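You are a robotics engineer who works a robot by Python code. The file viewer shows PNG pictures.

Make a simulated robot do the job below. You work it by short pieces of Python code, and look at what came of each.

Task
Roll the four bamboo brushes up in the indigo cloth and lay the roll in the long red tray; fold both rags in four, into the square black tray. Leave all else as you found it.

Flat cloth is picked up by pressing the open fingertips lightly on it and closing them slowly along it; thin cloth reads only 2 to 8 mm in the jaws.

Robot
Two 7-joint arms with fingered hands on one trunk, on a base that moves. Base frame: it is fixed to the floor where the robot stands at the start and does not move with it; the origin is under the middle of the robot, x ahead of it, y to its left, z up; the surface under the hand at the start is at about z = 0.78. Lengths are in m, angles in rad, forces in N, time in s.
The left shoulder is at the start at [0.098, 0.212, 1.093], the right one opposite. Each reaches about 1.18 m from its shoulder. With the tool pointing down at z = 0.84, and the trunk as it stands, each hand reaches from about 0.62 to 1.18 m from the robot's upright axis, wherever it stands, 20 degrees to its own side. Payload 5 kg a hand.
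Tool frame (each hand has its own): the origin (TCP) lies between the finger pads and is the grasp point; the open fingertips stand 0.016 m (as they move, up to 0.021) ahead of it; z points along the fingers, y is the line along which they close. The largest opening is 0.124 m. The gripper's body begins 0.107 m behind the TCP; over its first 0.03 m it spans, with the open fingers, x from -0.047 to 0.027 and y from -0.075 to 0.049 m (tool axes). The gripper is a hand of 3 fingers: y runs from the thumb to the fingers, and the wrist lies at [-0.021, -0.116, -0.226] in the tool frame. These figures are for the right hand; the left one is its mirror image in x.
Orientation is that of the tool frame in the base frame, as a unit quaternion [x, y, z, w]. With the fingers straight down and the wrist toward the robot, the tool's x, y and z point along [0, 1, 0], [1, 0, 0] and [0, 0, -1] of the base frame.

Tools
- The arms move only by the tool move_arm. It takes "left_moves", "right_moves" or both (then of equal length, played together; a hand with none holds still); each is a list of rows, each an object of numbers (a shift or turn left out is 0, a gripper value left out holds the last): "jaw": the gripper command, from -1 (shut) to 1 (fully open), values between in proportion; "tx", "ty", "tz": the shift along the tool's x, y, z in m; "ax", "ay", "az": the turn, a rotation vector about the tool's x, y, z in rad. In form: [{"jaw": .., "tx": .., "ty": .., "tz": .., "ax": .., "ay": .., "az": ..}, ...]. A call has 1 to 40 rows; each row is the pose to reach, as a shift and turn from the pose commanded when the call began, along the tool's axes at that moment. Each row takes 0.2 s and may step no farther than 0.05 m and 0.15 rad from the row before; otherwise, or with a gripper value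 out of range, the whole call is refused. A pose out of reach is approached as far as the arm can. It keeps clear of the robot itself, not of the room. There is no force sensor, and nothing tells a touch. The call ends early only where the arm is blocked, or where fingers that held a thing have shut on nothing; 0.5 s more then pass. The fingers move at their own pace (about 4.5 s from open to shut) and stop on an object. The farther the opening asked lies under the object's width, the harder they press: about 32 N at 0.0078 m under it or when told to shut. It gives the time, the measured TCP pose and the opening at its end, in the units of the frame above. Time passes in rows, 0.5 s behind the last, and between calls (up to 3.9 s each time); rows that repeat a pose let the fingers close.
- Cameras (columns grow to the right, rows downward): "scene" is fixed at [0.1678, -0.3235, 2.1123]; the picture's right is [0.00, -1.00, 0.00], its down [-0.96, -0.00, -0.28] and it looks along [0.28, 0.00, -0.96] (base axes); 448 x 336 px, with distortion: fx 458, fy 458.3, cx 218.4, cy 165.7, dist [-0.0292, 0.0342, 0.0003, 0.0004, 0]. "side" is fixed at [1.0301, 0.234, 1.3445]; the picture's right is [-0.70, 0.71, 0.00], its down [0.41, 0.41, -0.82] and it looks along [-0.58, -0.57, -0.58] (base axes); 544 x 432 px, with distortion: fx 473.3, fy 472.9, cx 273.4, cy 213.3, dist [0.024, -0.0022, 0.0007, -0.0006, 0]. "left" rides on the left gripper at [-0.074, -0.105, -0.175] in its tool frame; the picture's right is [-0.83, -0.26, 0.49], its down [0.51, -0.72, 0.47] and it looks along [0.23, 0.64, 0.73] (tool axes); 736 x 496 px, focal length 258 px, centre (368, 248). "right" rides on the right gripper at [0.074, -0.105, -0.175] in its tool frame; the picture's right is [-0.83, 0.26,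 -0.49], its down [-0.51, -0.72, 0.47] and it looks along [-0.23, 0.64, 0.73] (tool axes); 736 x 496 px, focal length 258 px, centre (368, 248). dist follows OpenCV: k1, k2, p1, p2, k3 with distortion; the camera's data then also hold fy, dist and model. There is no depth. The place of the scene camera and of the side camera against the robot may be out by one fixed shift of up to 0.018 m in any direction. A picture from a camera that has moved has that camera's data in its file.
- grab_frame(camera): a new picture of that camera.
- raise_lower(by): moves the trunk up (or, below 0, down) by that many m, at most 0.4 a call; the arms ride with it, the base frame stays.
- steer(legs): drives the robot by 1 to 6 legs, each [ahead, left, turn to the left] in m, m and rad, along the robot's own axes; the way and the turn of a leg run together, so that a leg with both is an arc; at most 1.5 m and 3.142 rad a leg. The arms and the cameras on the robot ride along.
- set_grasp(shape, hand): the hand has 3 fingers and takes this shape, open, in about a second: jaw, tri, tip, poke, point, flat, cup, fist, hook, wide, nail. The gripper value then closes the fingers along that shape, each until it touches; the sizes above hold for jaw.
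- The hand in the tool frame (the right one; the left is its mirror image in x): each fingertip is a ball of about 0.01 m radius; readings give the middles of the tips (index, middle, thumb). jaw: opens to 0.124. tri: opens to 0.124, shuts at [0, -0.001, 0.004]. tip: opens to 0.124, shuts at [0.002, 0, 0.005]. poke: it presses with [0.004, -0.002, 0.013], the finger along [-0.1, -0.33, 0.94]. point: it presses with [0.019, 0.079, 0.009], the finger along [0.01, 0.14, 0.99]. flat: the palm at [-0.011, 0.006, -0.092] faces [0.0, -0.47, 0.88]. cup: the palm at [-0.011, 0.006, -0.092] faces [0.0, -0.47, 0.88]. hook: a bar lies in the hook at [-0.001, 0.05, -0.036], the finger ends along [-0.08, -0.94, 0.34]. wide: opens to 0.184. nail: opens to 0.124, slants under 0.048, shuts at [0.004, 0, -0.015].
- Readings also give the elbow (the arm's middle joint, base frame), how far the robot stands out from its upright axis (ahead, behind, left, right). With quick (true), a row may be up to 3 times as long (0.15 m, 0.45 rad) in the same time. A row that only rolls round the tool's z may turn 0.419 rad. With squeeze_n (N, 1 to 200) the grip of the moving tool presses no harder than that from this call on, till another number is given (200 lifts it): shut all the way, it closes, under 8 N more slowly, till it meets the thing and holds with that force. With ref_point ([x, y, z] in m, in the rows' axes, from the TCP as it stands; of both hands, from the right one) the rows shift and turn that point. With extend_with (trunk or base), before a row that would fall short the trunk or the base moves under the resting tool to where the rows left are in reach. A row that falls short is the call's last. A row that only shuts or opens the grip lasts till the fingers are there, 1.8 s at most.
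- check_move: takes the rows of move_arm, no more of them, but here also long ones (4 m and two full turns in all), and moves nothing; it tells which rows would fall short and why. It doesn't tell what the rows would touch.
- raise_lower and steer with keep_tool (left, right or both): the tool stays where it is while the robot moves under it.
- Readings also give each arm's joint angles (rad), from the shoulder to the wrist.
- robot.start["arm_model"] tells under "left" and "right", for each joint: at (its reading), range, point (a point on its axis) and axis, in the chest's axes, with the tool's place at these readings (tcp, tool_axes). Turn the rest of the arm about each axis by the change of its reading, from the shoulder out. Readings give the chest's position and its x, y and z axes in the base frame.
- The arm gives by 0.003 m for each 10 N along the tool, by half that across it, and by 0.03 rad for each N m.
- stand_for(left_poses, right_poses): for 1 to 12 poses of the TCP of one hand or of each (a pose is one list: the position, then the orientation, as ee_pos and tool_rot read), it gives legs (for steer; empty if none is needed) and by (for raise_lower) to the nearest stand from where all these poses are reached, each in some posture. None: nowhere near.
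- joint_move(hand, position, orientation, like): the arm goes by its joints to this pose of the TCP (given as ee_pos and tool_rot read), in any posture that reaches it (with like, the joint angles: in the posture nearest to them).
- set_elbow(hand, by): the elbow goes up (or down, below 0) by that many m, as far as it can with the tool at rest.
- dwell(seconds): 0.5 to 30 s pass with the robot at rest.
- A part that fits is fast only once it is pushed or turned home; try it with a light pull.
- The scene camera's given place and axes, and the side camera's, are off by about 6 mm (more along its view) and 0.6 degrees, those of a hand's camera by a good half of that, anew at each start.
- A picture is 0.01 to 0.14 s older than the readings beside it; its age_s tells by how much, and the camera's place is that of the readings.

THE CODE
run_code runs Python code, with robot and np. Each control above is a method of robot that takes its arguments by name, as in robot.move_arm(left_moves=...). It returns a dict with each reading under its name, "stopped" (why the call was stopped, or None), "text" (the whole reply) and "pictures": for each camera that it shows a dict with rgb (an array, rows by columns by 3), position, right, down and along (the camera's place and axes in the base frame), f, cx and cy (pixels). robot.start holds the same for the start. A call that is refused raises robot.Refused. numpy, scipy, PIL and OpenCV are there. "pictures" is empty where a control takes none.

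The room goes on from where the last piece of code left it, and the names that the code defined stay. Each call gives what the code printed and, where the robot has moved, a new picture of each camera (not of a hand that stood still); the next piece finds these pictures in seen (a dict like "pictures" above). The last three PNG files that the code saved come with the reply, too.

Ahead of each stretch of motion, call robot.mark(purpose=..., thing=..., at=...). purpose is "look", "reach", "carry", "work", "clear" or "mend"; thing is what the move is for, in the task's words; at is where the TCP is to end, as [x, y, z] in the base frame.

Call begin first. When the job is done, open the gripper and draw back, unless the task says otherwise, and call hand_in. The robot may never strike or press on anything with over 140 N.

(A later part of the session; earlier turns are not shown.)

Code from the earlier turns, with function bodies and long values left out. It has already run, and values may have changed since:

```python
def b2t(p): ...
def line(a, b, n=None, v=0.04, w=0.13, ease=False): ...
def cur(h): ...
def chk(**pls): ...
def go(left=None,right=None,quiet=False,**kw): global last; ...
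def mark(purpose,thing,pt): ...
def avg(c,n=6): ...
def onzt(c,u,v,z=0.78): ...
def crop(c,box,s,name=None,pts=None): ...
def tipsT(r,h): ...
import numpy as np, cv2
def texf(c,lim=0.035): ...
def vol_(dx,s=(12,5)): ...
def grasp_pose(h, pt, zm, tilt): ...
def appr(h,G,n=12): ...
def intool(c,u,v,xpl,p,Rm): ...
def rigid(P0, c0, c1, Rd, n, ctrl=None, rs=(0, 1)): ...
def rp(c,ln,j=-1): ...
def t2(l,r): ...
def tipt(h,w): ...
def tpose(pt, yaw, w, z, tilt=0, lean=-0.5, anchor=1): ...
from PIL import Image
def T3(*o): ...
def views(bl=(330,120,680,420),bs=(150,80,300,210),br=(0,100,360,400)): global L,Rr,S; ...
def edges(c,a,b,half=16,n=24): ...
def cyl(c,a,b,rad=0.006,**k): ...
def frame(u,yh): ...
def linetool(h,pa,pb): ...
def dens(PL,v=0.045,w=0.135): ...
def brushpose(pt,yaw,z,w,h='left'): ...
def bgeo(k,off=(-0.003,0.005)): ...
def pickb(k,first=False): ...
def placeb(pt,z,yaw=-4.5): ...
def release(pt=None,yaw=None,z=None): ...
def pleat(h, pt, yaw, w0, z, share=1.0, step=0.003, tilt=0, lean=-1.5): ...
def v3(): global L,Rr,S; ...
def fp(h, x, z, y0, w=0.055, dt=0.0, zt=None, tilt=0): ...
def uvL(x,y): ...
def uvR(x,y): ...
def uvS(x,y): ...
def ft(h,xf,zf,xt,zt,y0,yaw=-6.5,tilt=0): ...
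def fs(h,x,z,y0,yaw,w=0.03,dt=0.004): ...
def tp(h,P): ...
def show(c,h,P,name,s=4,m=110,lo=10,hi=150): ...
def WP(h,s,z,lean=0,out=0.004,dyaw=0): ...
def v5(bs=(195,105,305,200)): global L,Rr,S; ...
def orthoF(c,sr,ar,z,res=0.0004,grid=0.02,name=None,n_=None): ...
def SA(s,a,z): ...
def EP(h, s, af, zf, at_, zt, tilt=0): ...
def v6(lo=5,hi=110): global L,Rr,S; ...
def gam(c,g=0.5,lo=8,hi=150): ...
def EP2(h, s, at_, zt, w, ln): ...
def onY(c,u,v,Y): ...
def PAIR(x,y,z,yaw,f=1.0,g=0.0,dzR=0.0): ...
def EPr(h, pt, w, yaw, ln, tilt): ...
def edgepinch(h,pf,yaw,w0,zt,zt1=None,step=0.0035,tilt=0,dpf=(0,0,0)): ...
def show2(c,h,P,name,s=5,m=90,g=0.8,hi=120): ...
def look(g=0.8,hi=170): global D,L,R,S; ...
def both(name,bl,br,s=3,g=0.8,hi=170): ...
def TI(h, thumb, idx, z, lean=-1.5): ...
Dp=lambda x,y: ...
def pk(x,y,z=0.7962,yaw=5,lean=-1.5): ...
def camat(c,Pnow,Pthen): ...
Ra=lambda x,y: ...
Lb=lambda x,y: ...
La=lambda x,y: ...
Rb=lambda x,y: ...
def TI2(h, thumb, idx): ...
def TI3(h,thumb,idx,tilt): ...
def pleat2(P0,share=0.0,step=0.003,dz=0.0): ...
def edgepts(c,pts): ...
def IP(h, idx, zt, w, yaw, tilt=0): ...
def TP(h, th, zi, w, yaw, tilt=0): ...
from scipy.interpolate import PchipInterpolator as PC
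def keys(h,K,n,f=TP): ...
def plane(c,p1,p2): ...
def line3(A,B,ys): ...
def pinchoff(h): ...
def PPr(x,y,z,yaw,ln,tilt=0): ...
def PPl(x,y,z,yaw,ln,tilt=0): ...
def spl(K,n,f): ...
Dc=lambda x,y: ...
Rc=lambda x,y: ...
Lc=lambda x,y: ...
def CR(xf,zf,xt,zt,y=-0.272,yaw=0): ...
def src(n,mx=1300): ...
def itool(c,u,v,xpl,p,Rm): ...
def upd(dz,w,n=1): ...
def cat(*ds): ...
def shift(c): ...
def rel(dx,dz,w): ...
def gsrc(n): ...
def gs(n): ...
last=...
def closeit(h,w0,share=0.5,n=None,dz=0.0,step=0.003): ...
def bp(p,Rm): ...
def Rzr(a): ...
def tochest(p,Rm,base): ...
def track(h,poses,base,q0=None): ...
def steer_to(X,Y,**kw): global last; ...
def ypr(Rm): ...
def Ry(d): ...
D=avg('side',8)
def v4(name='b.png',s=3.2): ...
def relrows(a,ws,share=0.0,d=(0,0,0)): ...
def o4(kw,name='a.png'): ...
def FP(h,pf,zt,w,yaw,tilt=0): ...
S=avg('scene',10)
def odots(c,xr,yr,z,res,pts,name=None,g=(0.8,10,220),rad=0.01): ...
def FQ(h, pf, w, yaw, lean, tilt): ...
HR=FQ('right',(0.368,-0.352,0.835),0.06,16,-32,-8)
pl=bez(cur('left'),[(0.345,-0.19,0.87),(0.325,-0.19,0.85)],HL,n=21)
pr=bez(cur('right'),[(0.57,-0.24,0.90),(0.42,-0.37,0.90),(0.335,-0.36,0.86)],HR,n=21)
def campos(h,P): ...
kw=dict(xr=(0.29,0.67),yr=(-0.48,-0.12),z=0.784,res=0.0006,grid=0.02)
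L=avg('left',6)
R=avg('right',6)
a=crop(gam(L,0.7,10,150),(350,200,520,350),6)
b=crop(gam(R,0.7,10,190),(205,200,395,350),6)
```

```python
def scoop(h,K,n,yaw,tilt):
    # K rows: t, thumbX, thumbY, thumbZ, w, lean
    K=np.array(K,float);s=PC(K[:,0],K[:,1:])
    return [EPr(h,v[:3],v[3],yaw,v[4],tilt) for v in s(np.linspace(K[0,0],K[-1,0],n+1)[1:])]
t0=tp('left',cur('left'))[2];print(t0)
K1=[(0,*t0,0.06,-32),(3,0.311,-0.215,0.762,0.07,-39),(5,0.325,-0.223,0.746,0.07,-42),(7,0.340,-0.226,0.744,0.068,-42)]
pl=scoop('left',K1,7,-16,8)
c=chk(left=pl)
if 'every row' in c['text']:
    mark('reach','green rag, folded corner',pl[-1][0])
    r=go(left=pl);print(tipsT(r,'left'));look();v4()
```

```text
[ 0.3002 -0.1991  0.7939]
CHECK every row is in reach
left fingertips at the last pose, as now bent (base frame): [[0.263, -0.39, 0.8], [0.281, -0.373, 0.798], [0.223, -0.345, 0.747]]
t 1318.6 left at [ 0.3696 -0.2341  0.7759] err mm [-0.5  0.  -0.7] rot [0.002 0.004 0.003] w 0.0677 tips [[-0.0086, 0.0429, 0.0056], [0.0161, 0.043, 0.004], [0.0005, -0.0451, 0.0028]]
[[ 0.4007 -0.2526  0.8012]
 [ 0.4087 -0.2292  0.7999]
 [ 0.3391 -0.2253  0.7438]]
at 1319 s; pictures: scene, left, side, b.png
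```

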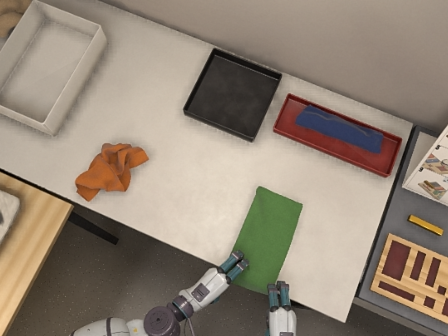

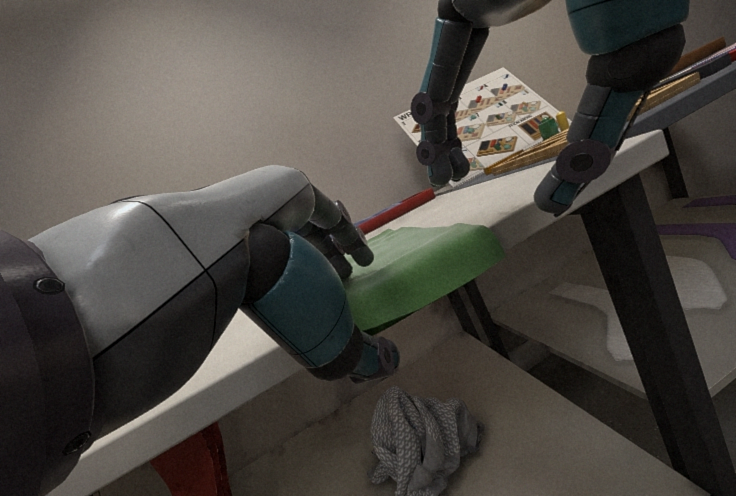

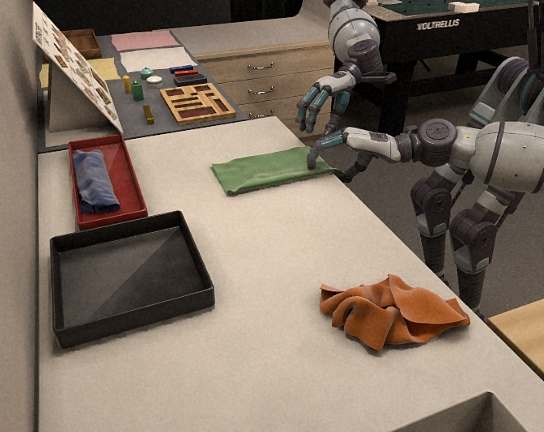

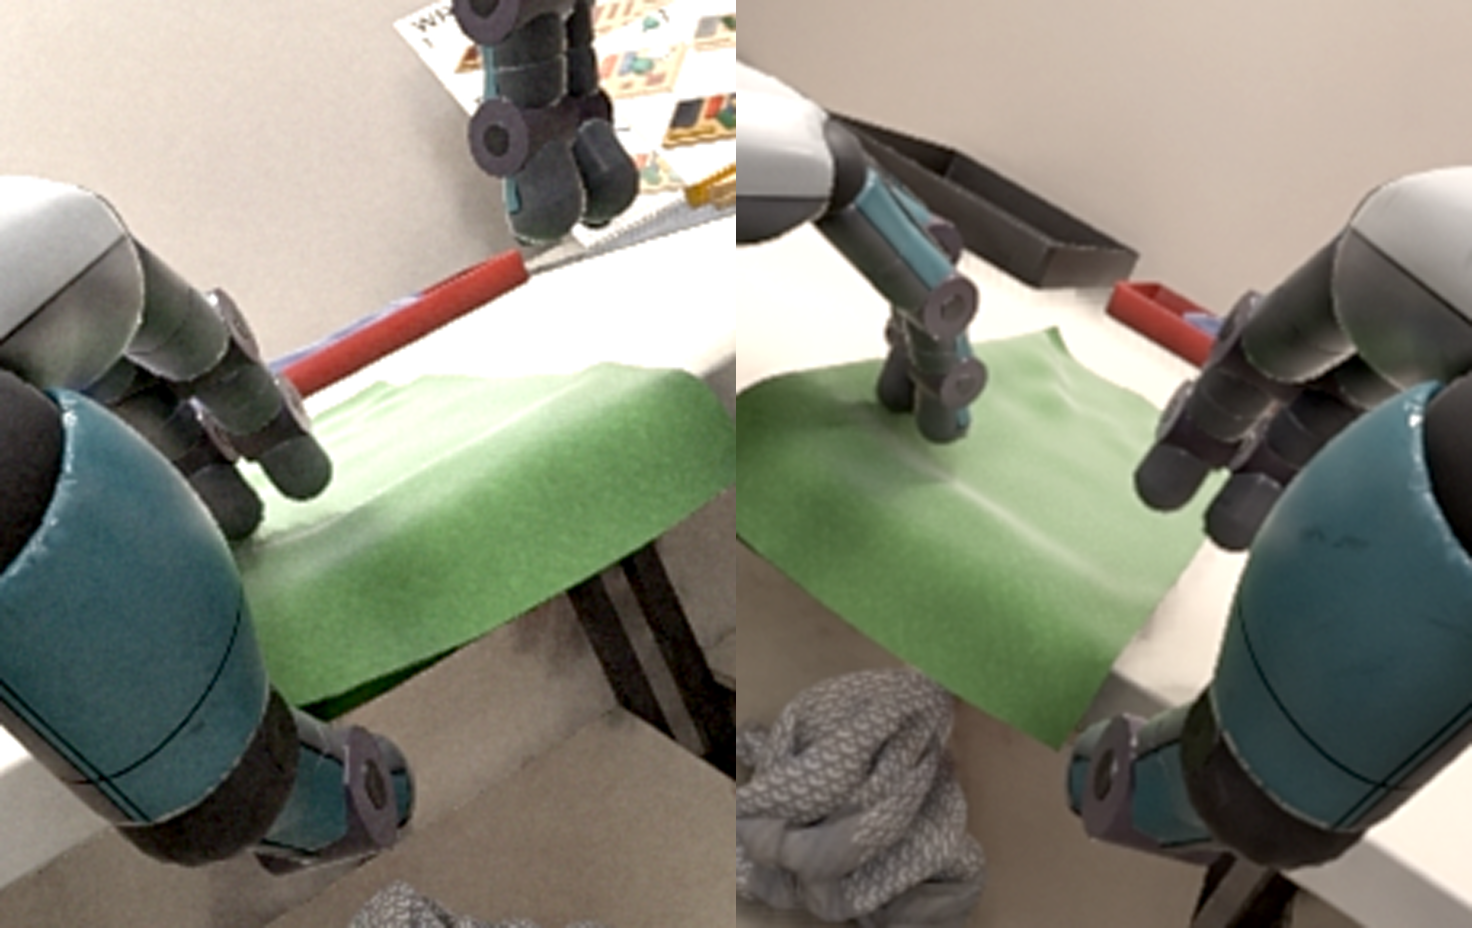

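```python
TL=tipsT(last,'left')
crop(gam(R,0.7,10,150),(150,200,330,340),7,'a.png',pts=np.vstack([TL,[[0.343,-0.226,0.765],[0.343,-0.226,0.786],[0.357,-0.226,0.781],[0.357,-0.226,0.756]]]))
print('lower hem',T3((D,270+965/14+2,135+590/14),(R,205+100/6,200+385/6)))
o=b2t(L['position'])
for u,v in((270+330/3.2,110+722/3.2),(270+400/3.2,110+682/3.2)):
    p=onzt(L,u,v,0.7)
    print([ (o+(p-o)*(x-o[0])/(p[0]-o[0])).round(4) for x in(0.335,0.345,0.352)])
```

```text
lower hem (array([ 0.338 , -0.2153,  0.7619]), [0.001, 0.001])
[array([ 0.335 , -0.2269,  0.7616]), array([ 0.345 , -0.2269,  0.7569]), array([ 0.352 , -0.227 ,  0.7536])]
[array([ 0.335 , -0.2445,  0.7611]), array([ 0.345 , -0.2456,  0.7564]), array([ 0.352 , -0.2463,  0.7531])]
at 1319 s; pictures: a.png
```

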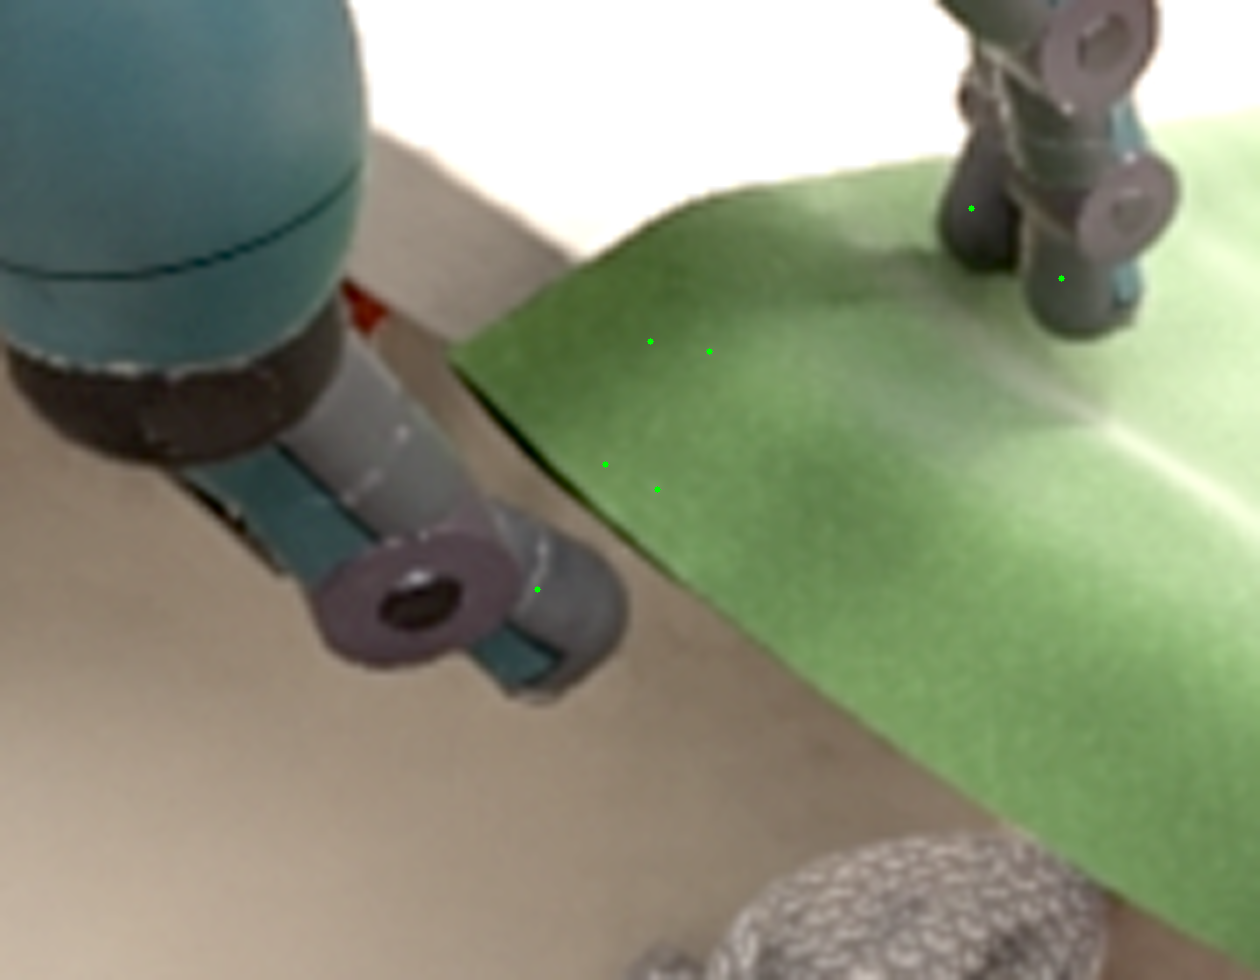

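```python
K2=[(0,0.340,-0.226,0.744,0.068,-42),(2,0.346,-0.215,0.744,0.068,-42),(5,0.344,-0.213,0.756,0.053,-42),(8,0.341,-0.217,0.769,0.036,-42),(11,0.341,-0.224,0.781,0.019,-40),(13,0.342,-0.227,0.786,0.010,-38)]
pl=scoop('left',K2,13,-16,8);print(np.array([tp('left',a)[1] for a in pl]))
mark('work','green rag, grip the folded corner',pl[-1][0])
r=go(left=pl,squeeze_n=15);print(tipsT(r,'left'));look();v4()
crop(gam(R,0.7,10,150),(150,170,380,360),5.5,'a.png');
```

```text
[[ 0.4146 -0.2226  0.8007]
 [ 0.4164 -0.2186  0.8007]
 [ 0.4141 -0.217   0.8011]
 [ 0.409  -0.215   0.802 ]
 [ 0.4036 -0.2135  0.8028]
 [ 0.3985 -0.213   0.8035]
 [ 0.3931 -0.2134  0.8041]
 [ 0.3883 -0.2139  0.8046]
 [ 0.3843 -0.215   0.8048]
 [ 0.3805 -0.2164  0.8046]
 [ 0.3769 -0.2177  0.8042]
 [ 0.374  -0.2184  0.8035]
 [ 0.3718 -0.2189  0.8025]]
t 1321.9 left at [ 0.3512 -0.229   0.7989] err mm [-0.7  0.3 -0.1] rot [ 0.004 -0.001  0.005] w 0.0103 tips [[-0.0094, 0.0088, 0.0039], [0.0154, 0.0113, 0.003], [-0.0003, -0.0114, 0.0022]]
[[ 0.3567 -0.2408  0.8023]
 [ 0.3669 -0.218   0.8019]
 [ 0.3437 -0.2274  0.7902]]
at 1322 s; pictures: scene, left, side, b.png, a.png
```

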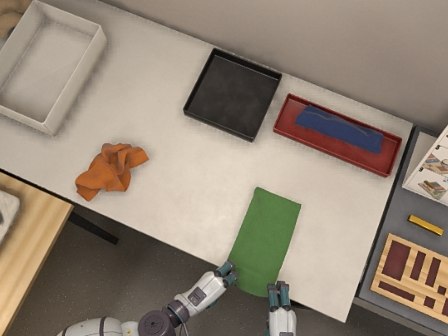

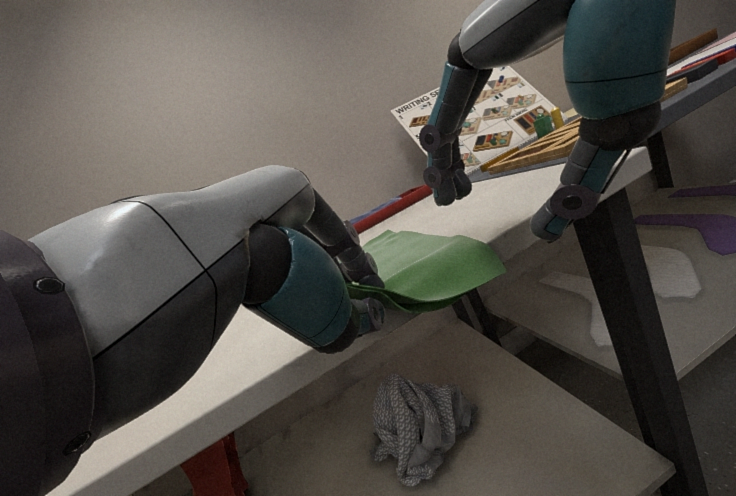

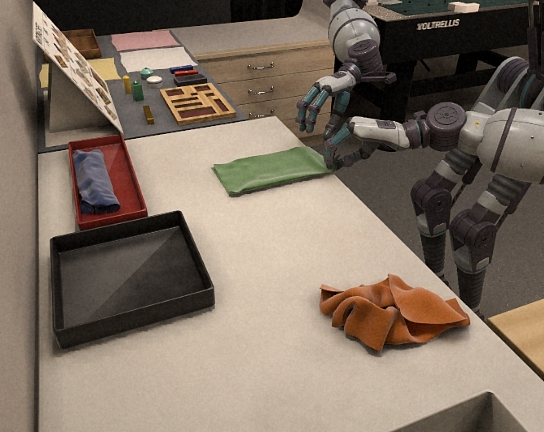

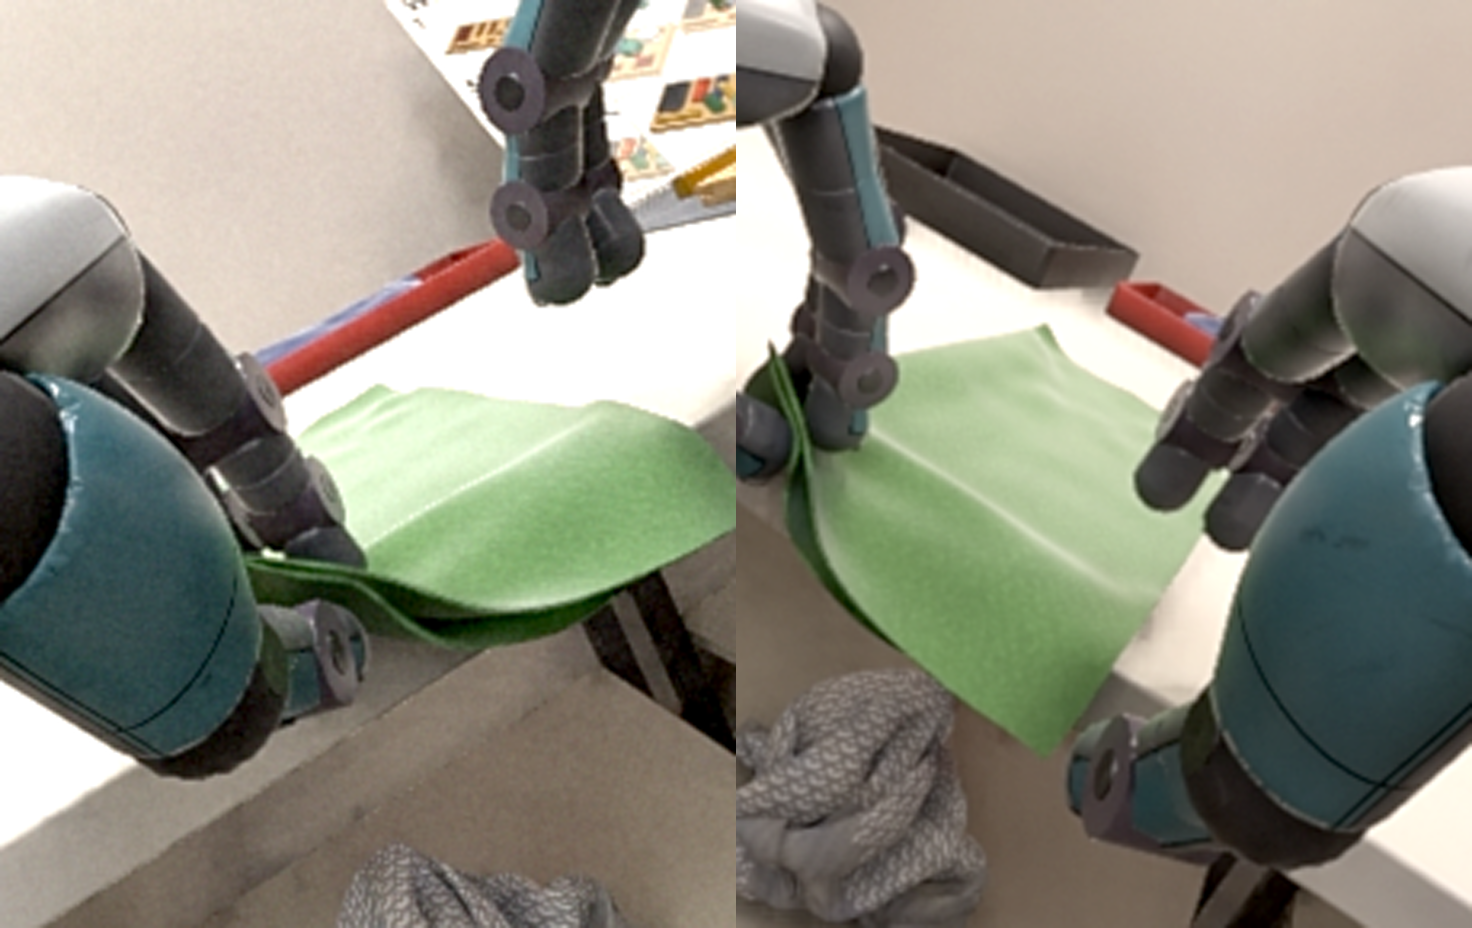

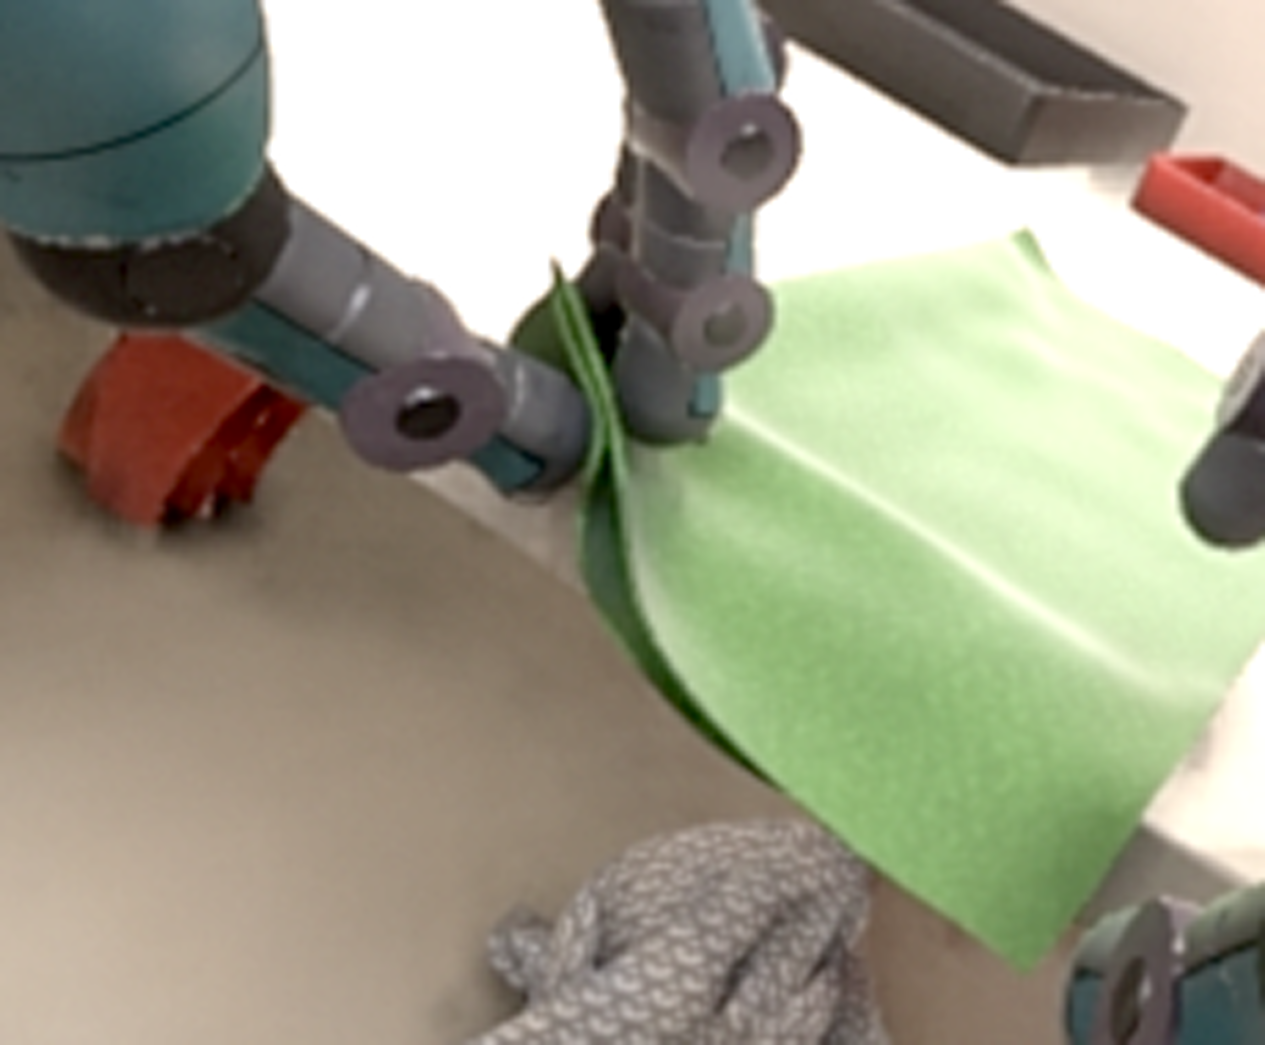

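```python
print('B',T3((L,506,274),(R,150+1028/5.5,170+972/5.5)))
crop(gam(L,0.7,10,150),(370,220,530,330),8,'a.png');crop(gam(S,0.7,10,200),(215,250,305,310),12,'b.png');
```

```text
B (array([ 0.3466, -0.353 ,  0.7508]), [0.0006, 0.0006])
at 1322 s; pictures: a.png, b.png
```

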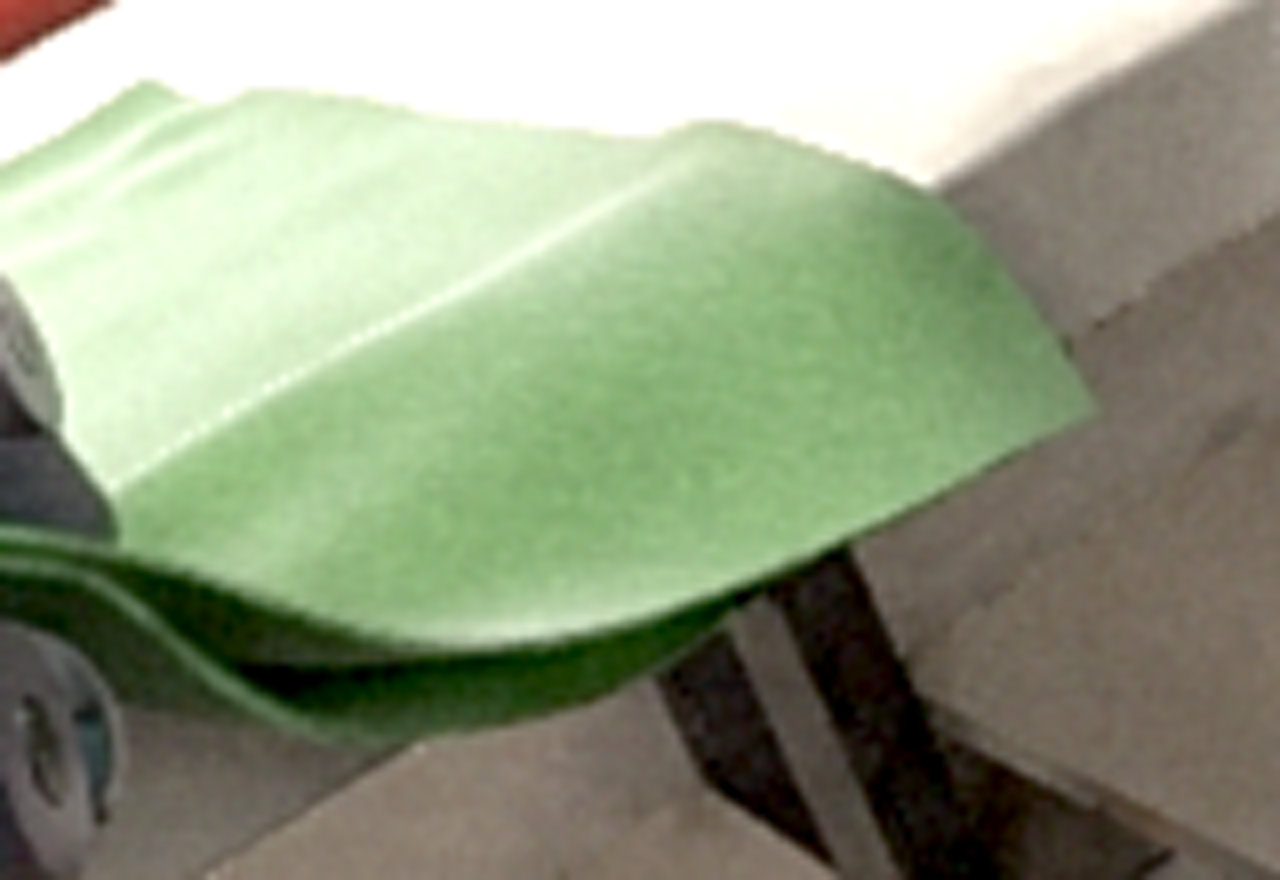

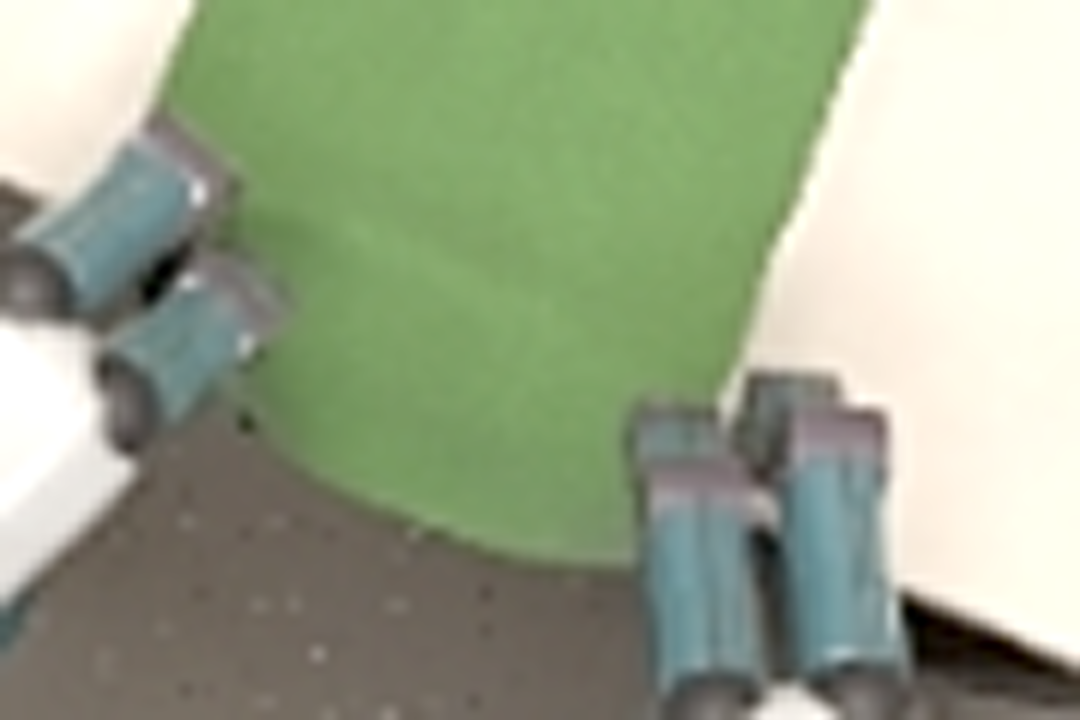

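```python
t0=tp('right',cur('right'))[2]
K1=[(0,*t0,0.06,-32),(3,0.311,-0.354,0.757,0.072,-41),(5,0.328,-0.343,0.738,0.078,-45),(8,0.356,-0.337,0.735,0.078,-45),(9.5,0.354,-0.337,0.742,0.072,-45),(11,0.347,-0.337,0.749,0.064,-45),(13,0.342,-0.337,0.760,0.053,-45),(15,0.340,-0.337,0.774,0.043,-43),(18,0.341,-0.337,0.793,0.03,-38)]
pr=scoop('right',K1,18,16,-8);print(np.array([tp('right',a)[1] for a in pr]).round(3))
a=cur('left');pl=[(a[0],a[1],-1)]*2+line((a[0],a[1],-1),(a[0]+[0.002,0,0.006],a[1],-1),n=16,ease=True)
c=chk(left=pl,right=pr)
if 'every row' in c['text']:
    mark('reach','green rag, open corner',pr[-1][0])
    r=go(left=pl,right=pr,squeeze_n=15);print(tipsT(r,'right'));look()
    crop(gam(L,0.7,10,150),(370,170,570,330),6.5,'a.png');crop(gam(R,0.7,10,170),(200,190,420,380),6,'b.png')
```

```text
[[ 0.376 -0.359  0.827]
 [ 0.38  -0.354  0.821]
 [ 0.385 -0.349  0.815]
 [ 0.393 -0.343  0.809]
 [ 0.402 -0.338  0.805]
 [ 0.414 -0.335  0.804]
 [ 0.425 -0.333  0.802]
 [ 0.43  -0.332  0.802]
 [ 0.427 -0.333  0.804]
 [ 0.421 -0.334  0.806]
 [ 0.412 -0.335  0.806]
 [ 0.405 -0.336  0.808]
 [ 0.399 -0.337  0.81 ]
 [ 0.395 -0.338  0.812]
 [ 0.392 -0.339  0.815]
 [ 0.389 -0.339  0.817]
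 [ 0.387 -0.34   0.82 ]
 [ 0.386 -0.341  0.822]]
CHECK every row is in reach
left fingertips at the last pose, as now bent (base frame): [[0.233, -0.365, 0.808], [0.251, -0.348, 0.807], [0.225, -0.348, 0.796]]
right fingertips at the last pose, as now bent (base frame): [[0.229, -0.443, 0.833], [0.228, -0.468, 0.831], [0.165, -0.444, 0.784]]
t 1326.2 left at [ 0.3531 -0.2288  0.805 ] err mm [-0.8  0.5  0. ] rot [ 0.004 -0.001  0.005] w 0.0031 tips [[-0.0082, 0.0079, 0.0037], [0.015, 0.0081, 0.0046], [0.0004, -0.0122, 0.0039]]
t 1326.2 right at [ 0.3575 -0.3323  0.8127] err mm [-1.   0.2  0.7] rot [ 0.001 -0.005  0.001] w 0.0315 tips [[0.0081, 0.0227, 0.0056], [-0.0147, 0.0237, 0.0039], [0.0, -0.0265, 0.0029]]
[[ 0.3749 -0.3182  0.8233]
 [ 0.3828 -0.3396  0.8228]
 [ 0.3392 -0.3372  0.794 ]]
at 1326 s; pictures: scene, right, left, side, a.png, b.png
```

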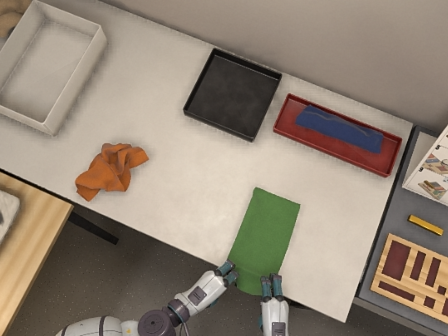

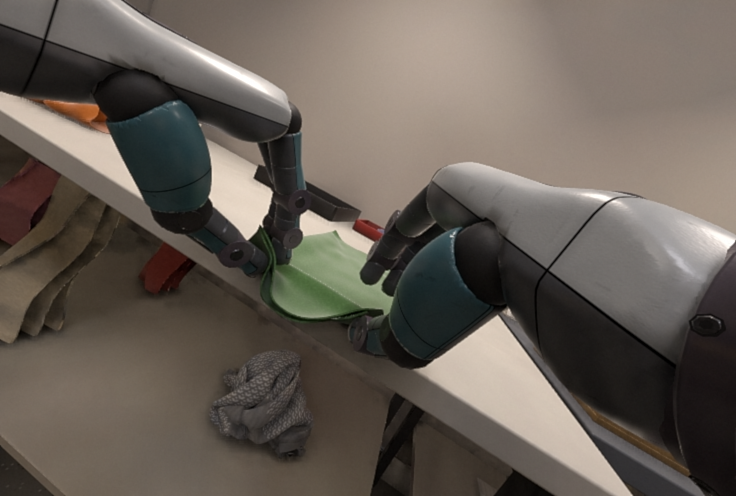

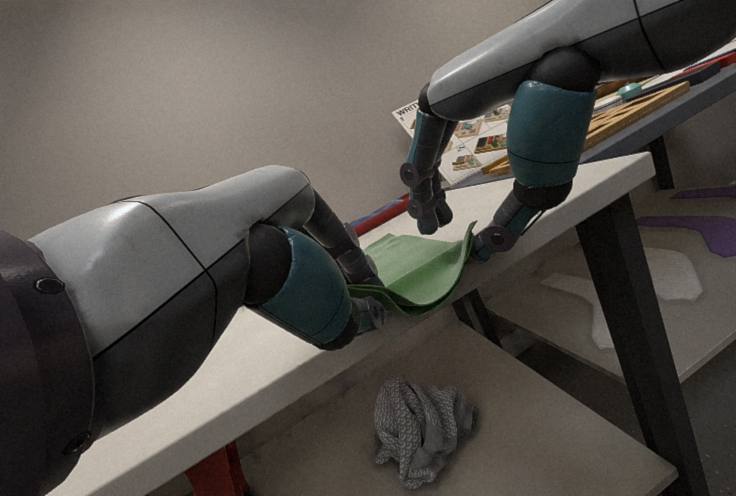

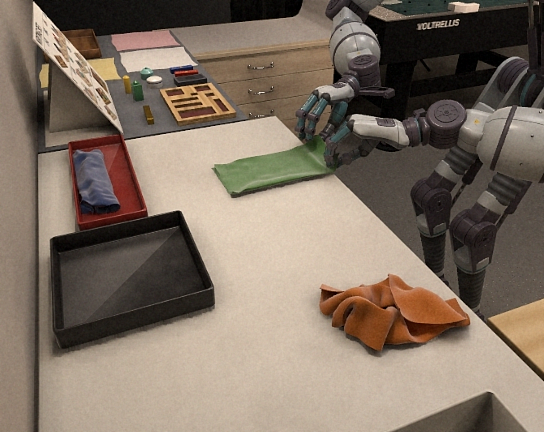

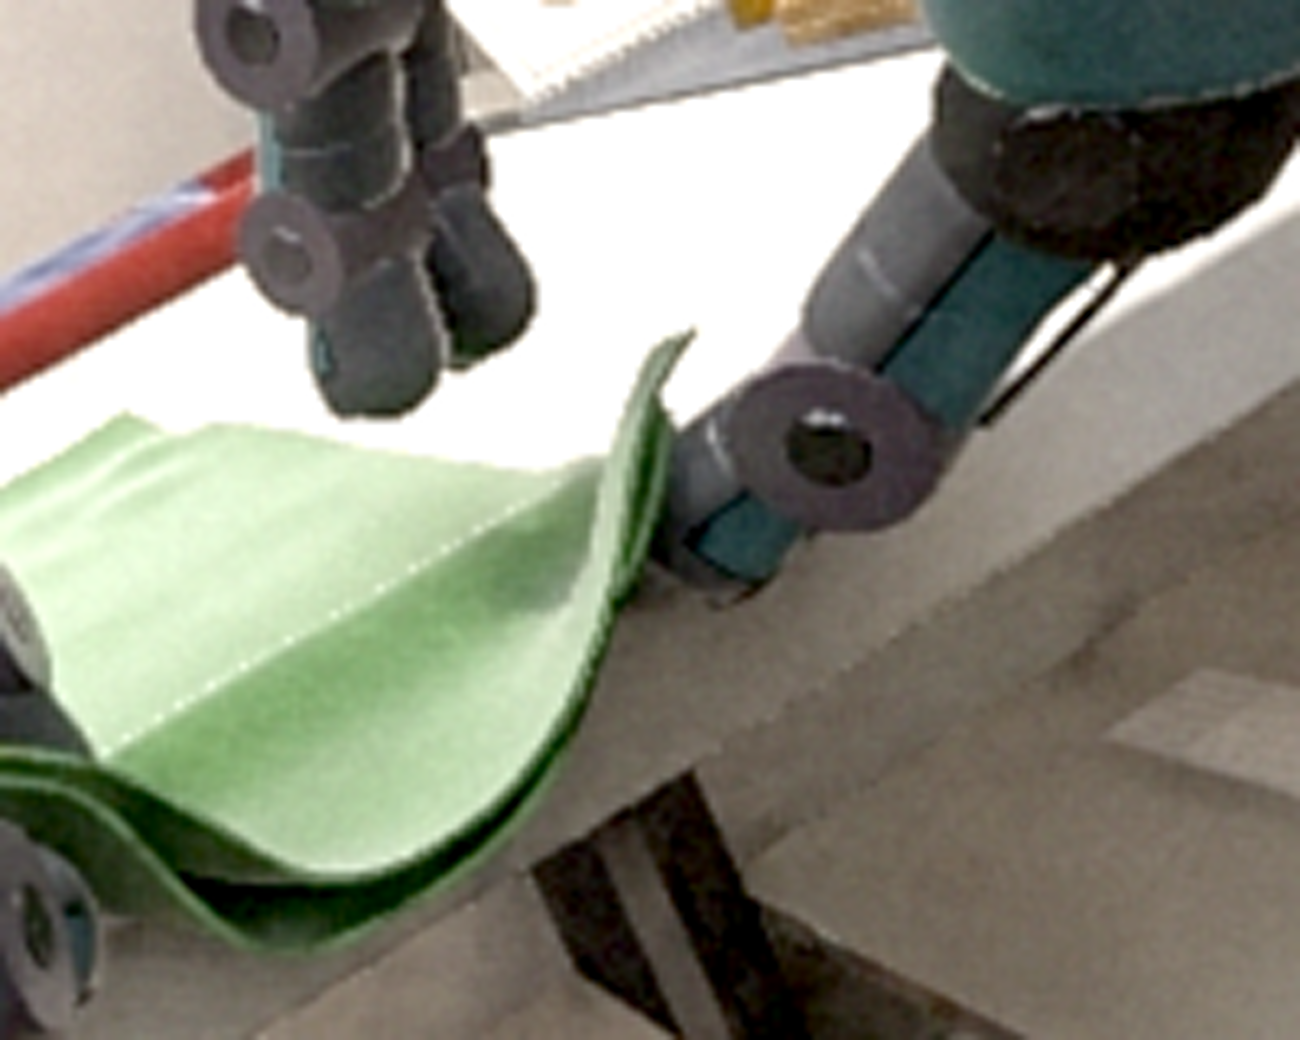

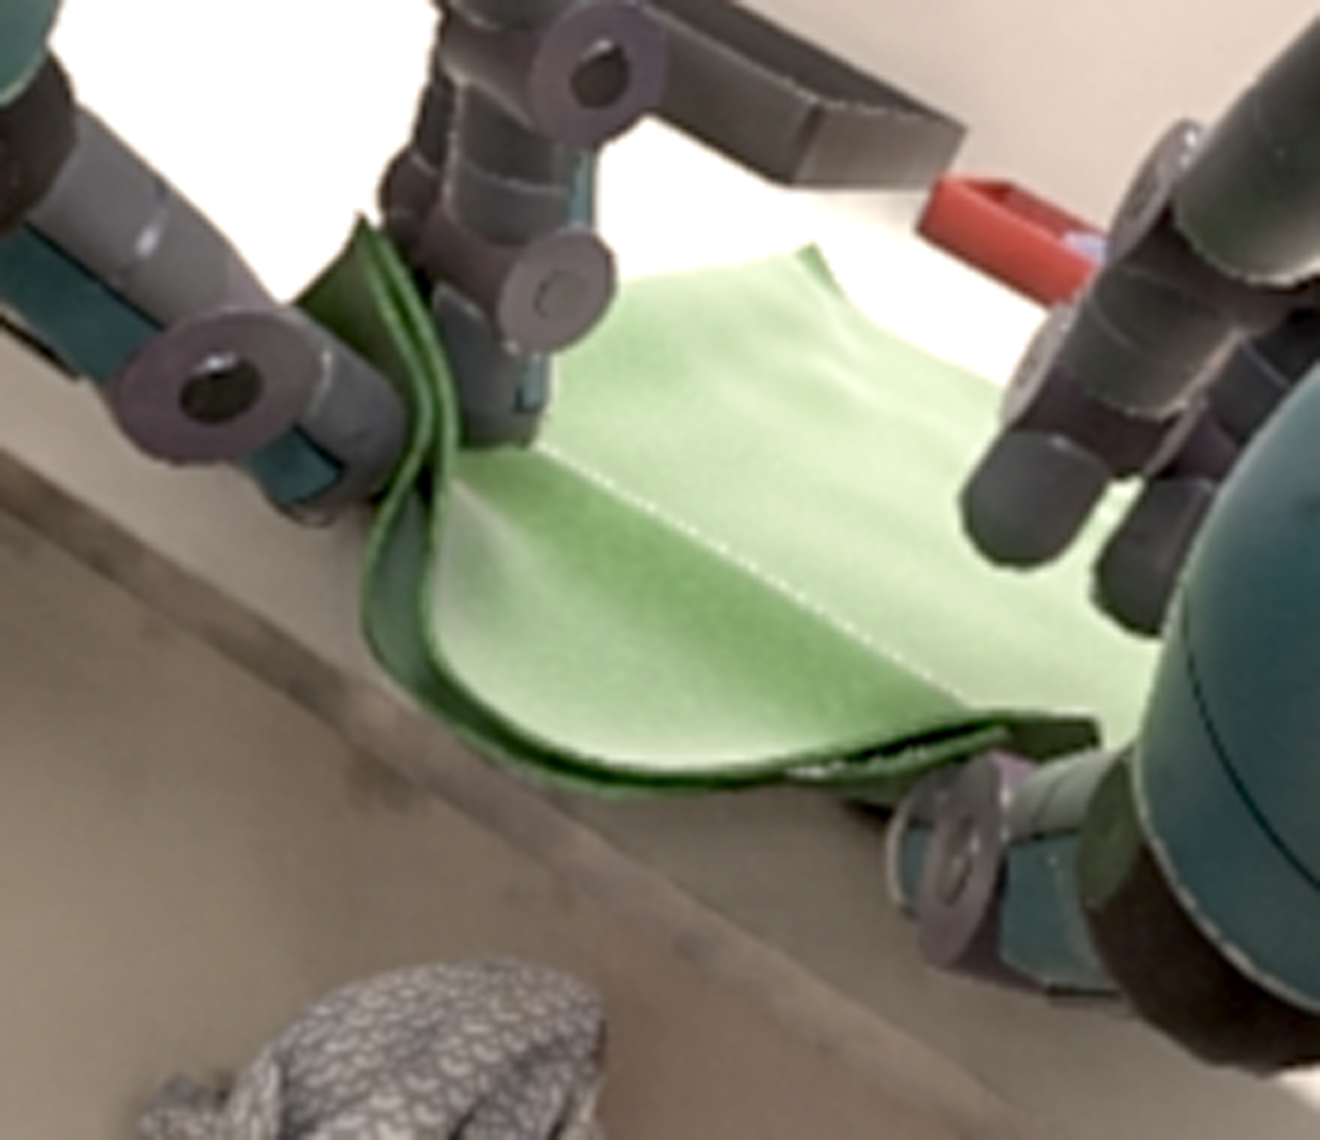

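```python
print('A',T3((L,370+668/6.5,170+412/6.5),(R,200+1003/6,190+738/6)))
print('B',T3((L,370+692/6.5,170+330/6.5),(R,200+1095/6,190+720/6)))
print(tipsT(last,'right'))
crop(gam(L,0.7,10,130),(440,205,520,285),13,'a.png');crop(gam(R,0.7,10,130),(320,280,410,350),13,'b.png');
```

```text
A (array([ 0.3416, -0.3349,  0.8094]), [0.0007, 0.0007])
B (array([ 0.3441, -0.3439,  0.8166]), [0.0005, 0.0005])
[[ 0.3749 -0.3182  0.8233]
 [ 0.3828 -0.3396  0.8228]
 [ 0.3392 -0.3372  0.794 ]]
at 1326 s; pictures: a.png, b.png
```

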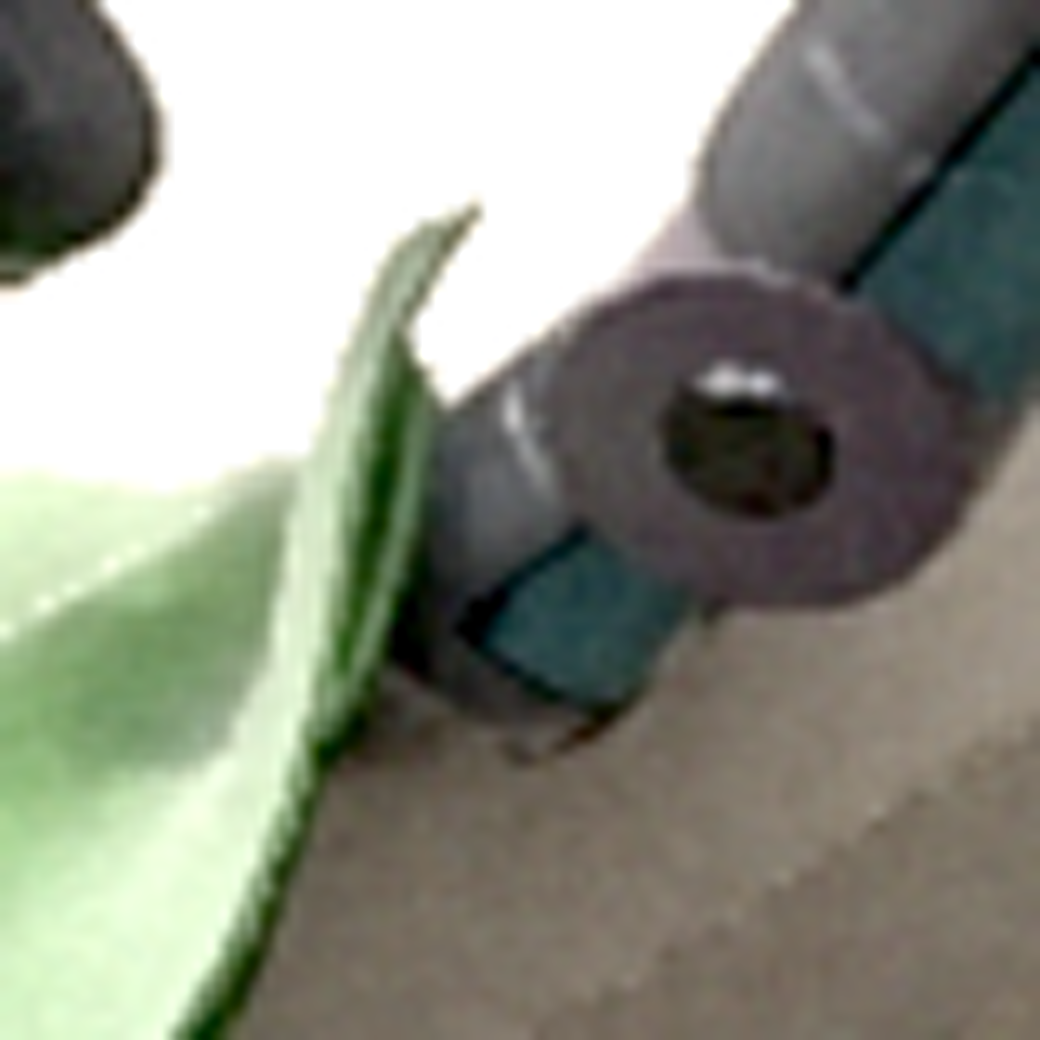

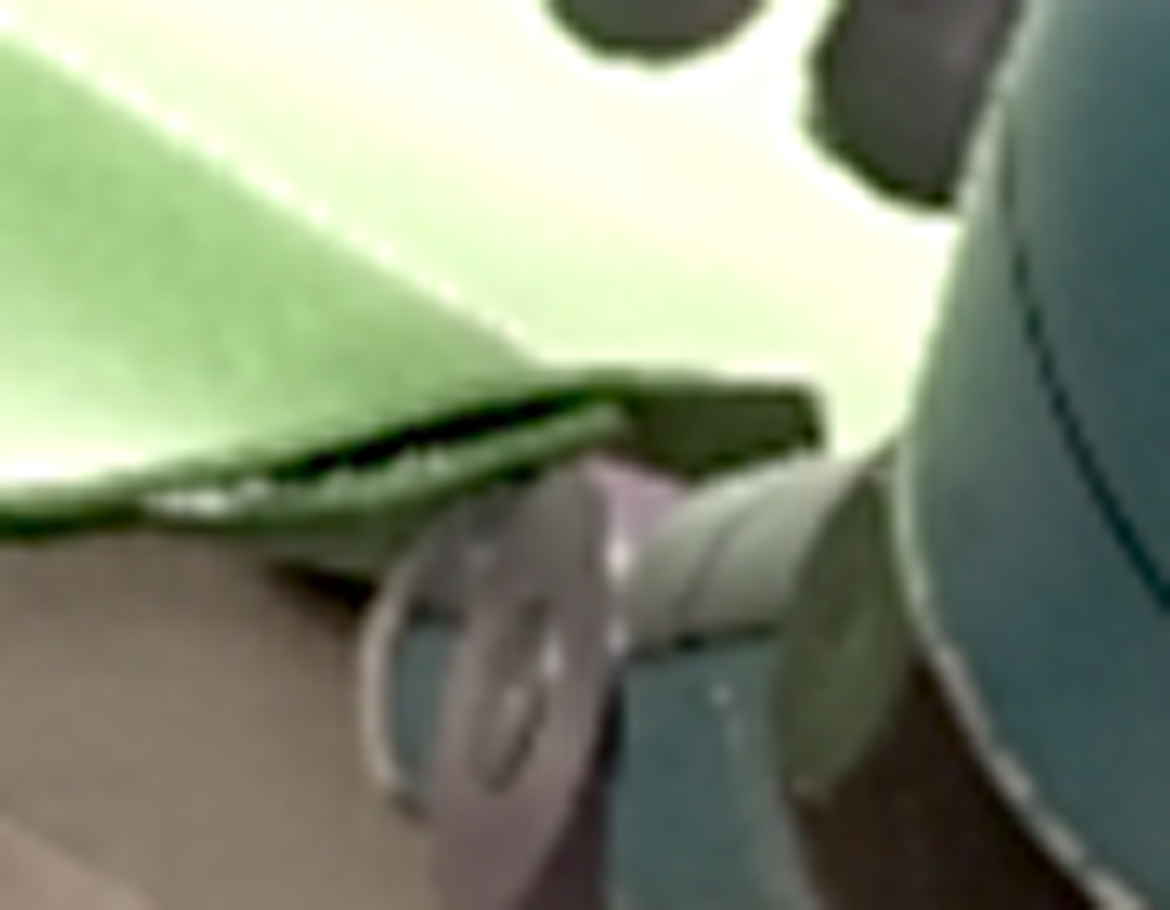

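```python
K2=[(0,0.341,-0.337,0.793,0.03,-38),(3,0.3435,-0.331,0.786,0.024,-38),(6,0.344,-0.330,0.786,0.011,-38)]
pr=scoop('right',K2,6,16,-8);e=EPr('right',(0.3445,-0.330,0.787),0.002,16,-38,-8);pr+=[(e[0],e[1],-1)]*2
print(tp('right',e))
mark('work','green rag, grip the open corner',e[0])
r=go(right=pr,squeeze_n=20);print(tipsT(r,'right'));look()
crop(gam(L,0.7,10,130),(400,190,540,320),8,'a.png');crop(gam(R,0.7,10,150),(230,210,420,360),6,'b.png');
```

```text
[[ 0.3589 -0.3165  0.8011]
 [ 0.3683 -0.3398  0.7986]
 [ 0.3445 -0.33    0.787 ]]
t 1328.5 right at [ 0.3513 -0.3294  0.7976] err mm [-0.1 -0.8  0.1] rot [ 0.001 -0.005  0.001] w 0.0 tips [[0.0083, 0.0099, 0.0055], [-0.0168, 0.0056, 0.0046], [-0.0004, -0.0123, 0.0037]]
[[ 0.3589 -0.3179  0.8004]
 [ 0.3641 -0.3424  0.7957]
 [ 0.3442 -0.3313  0.7871]]
at 1331 s; pictures: scene, right, side, a.png, b.png
```

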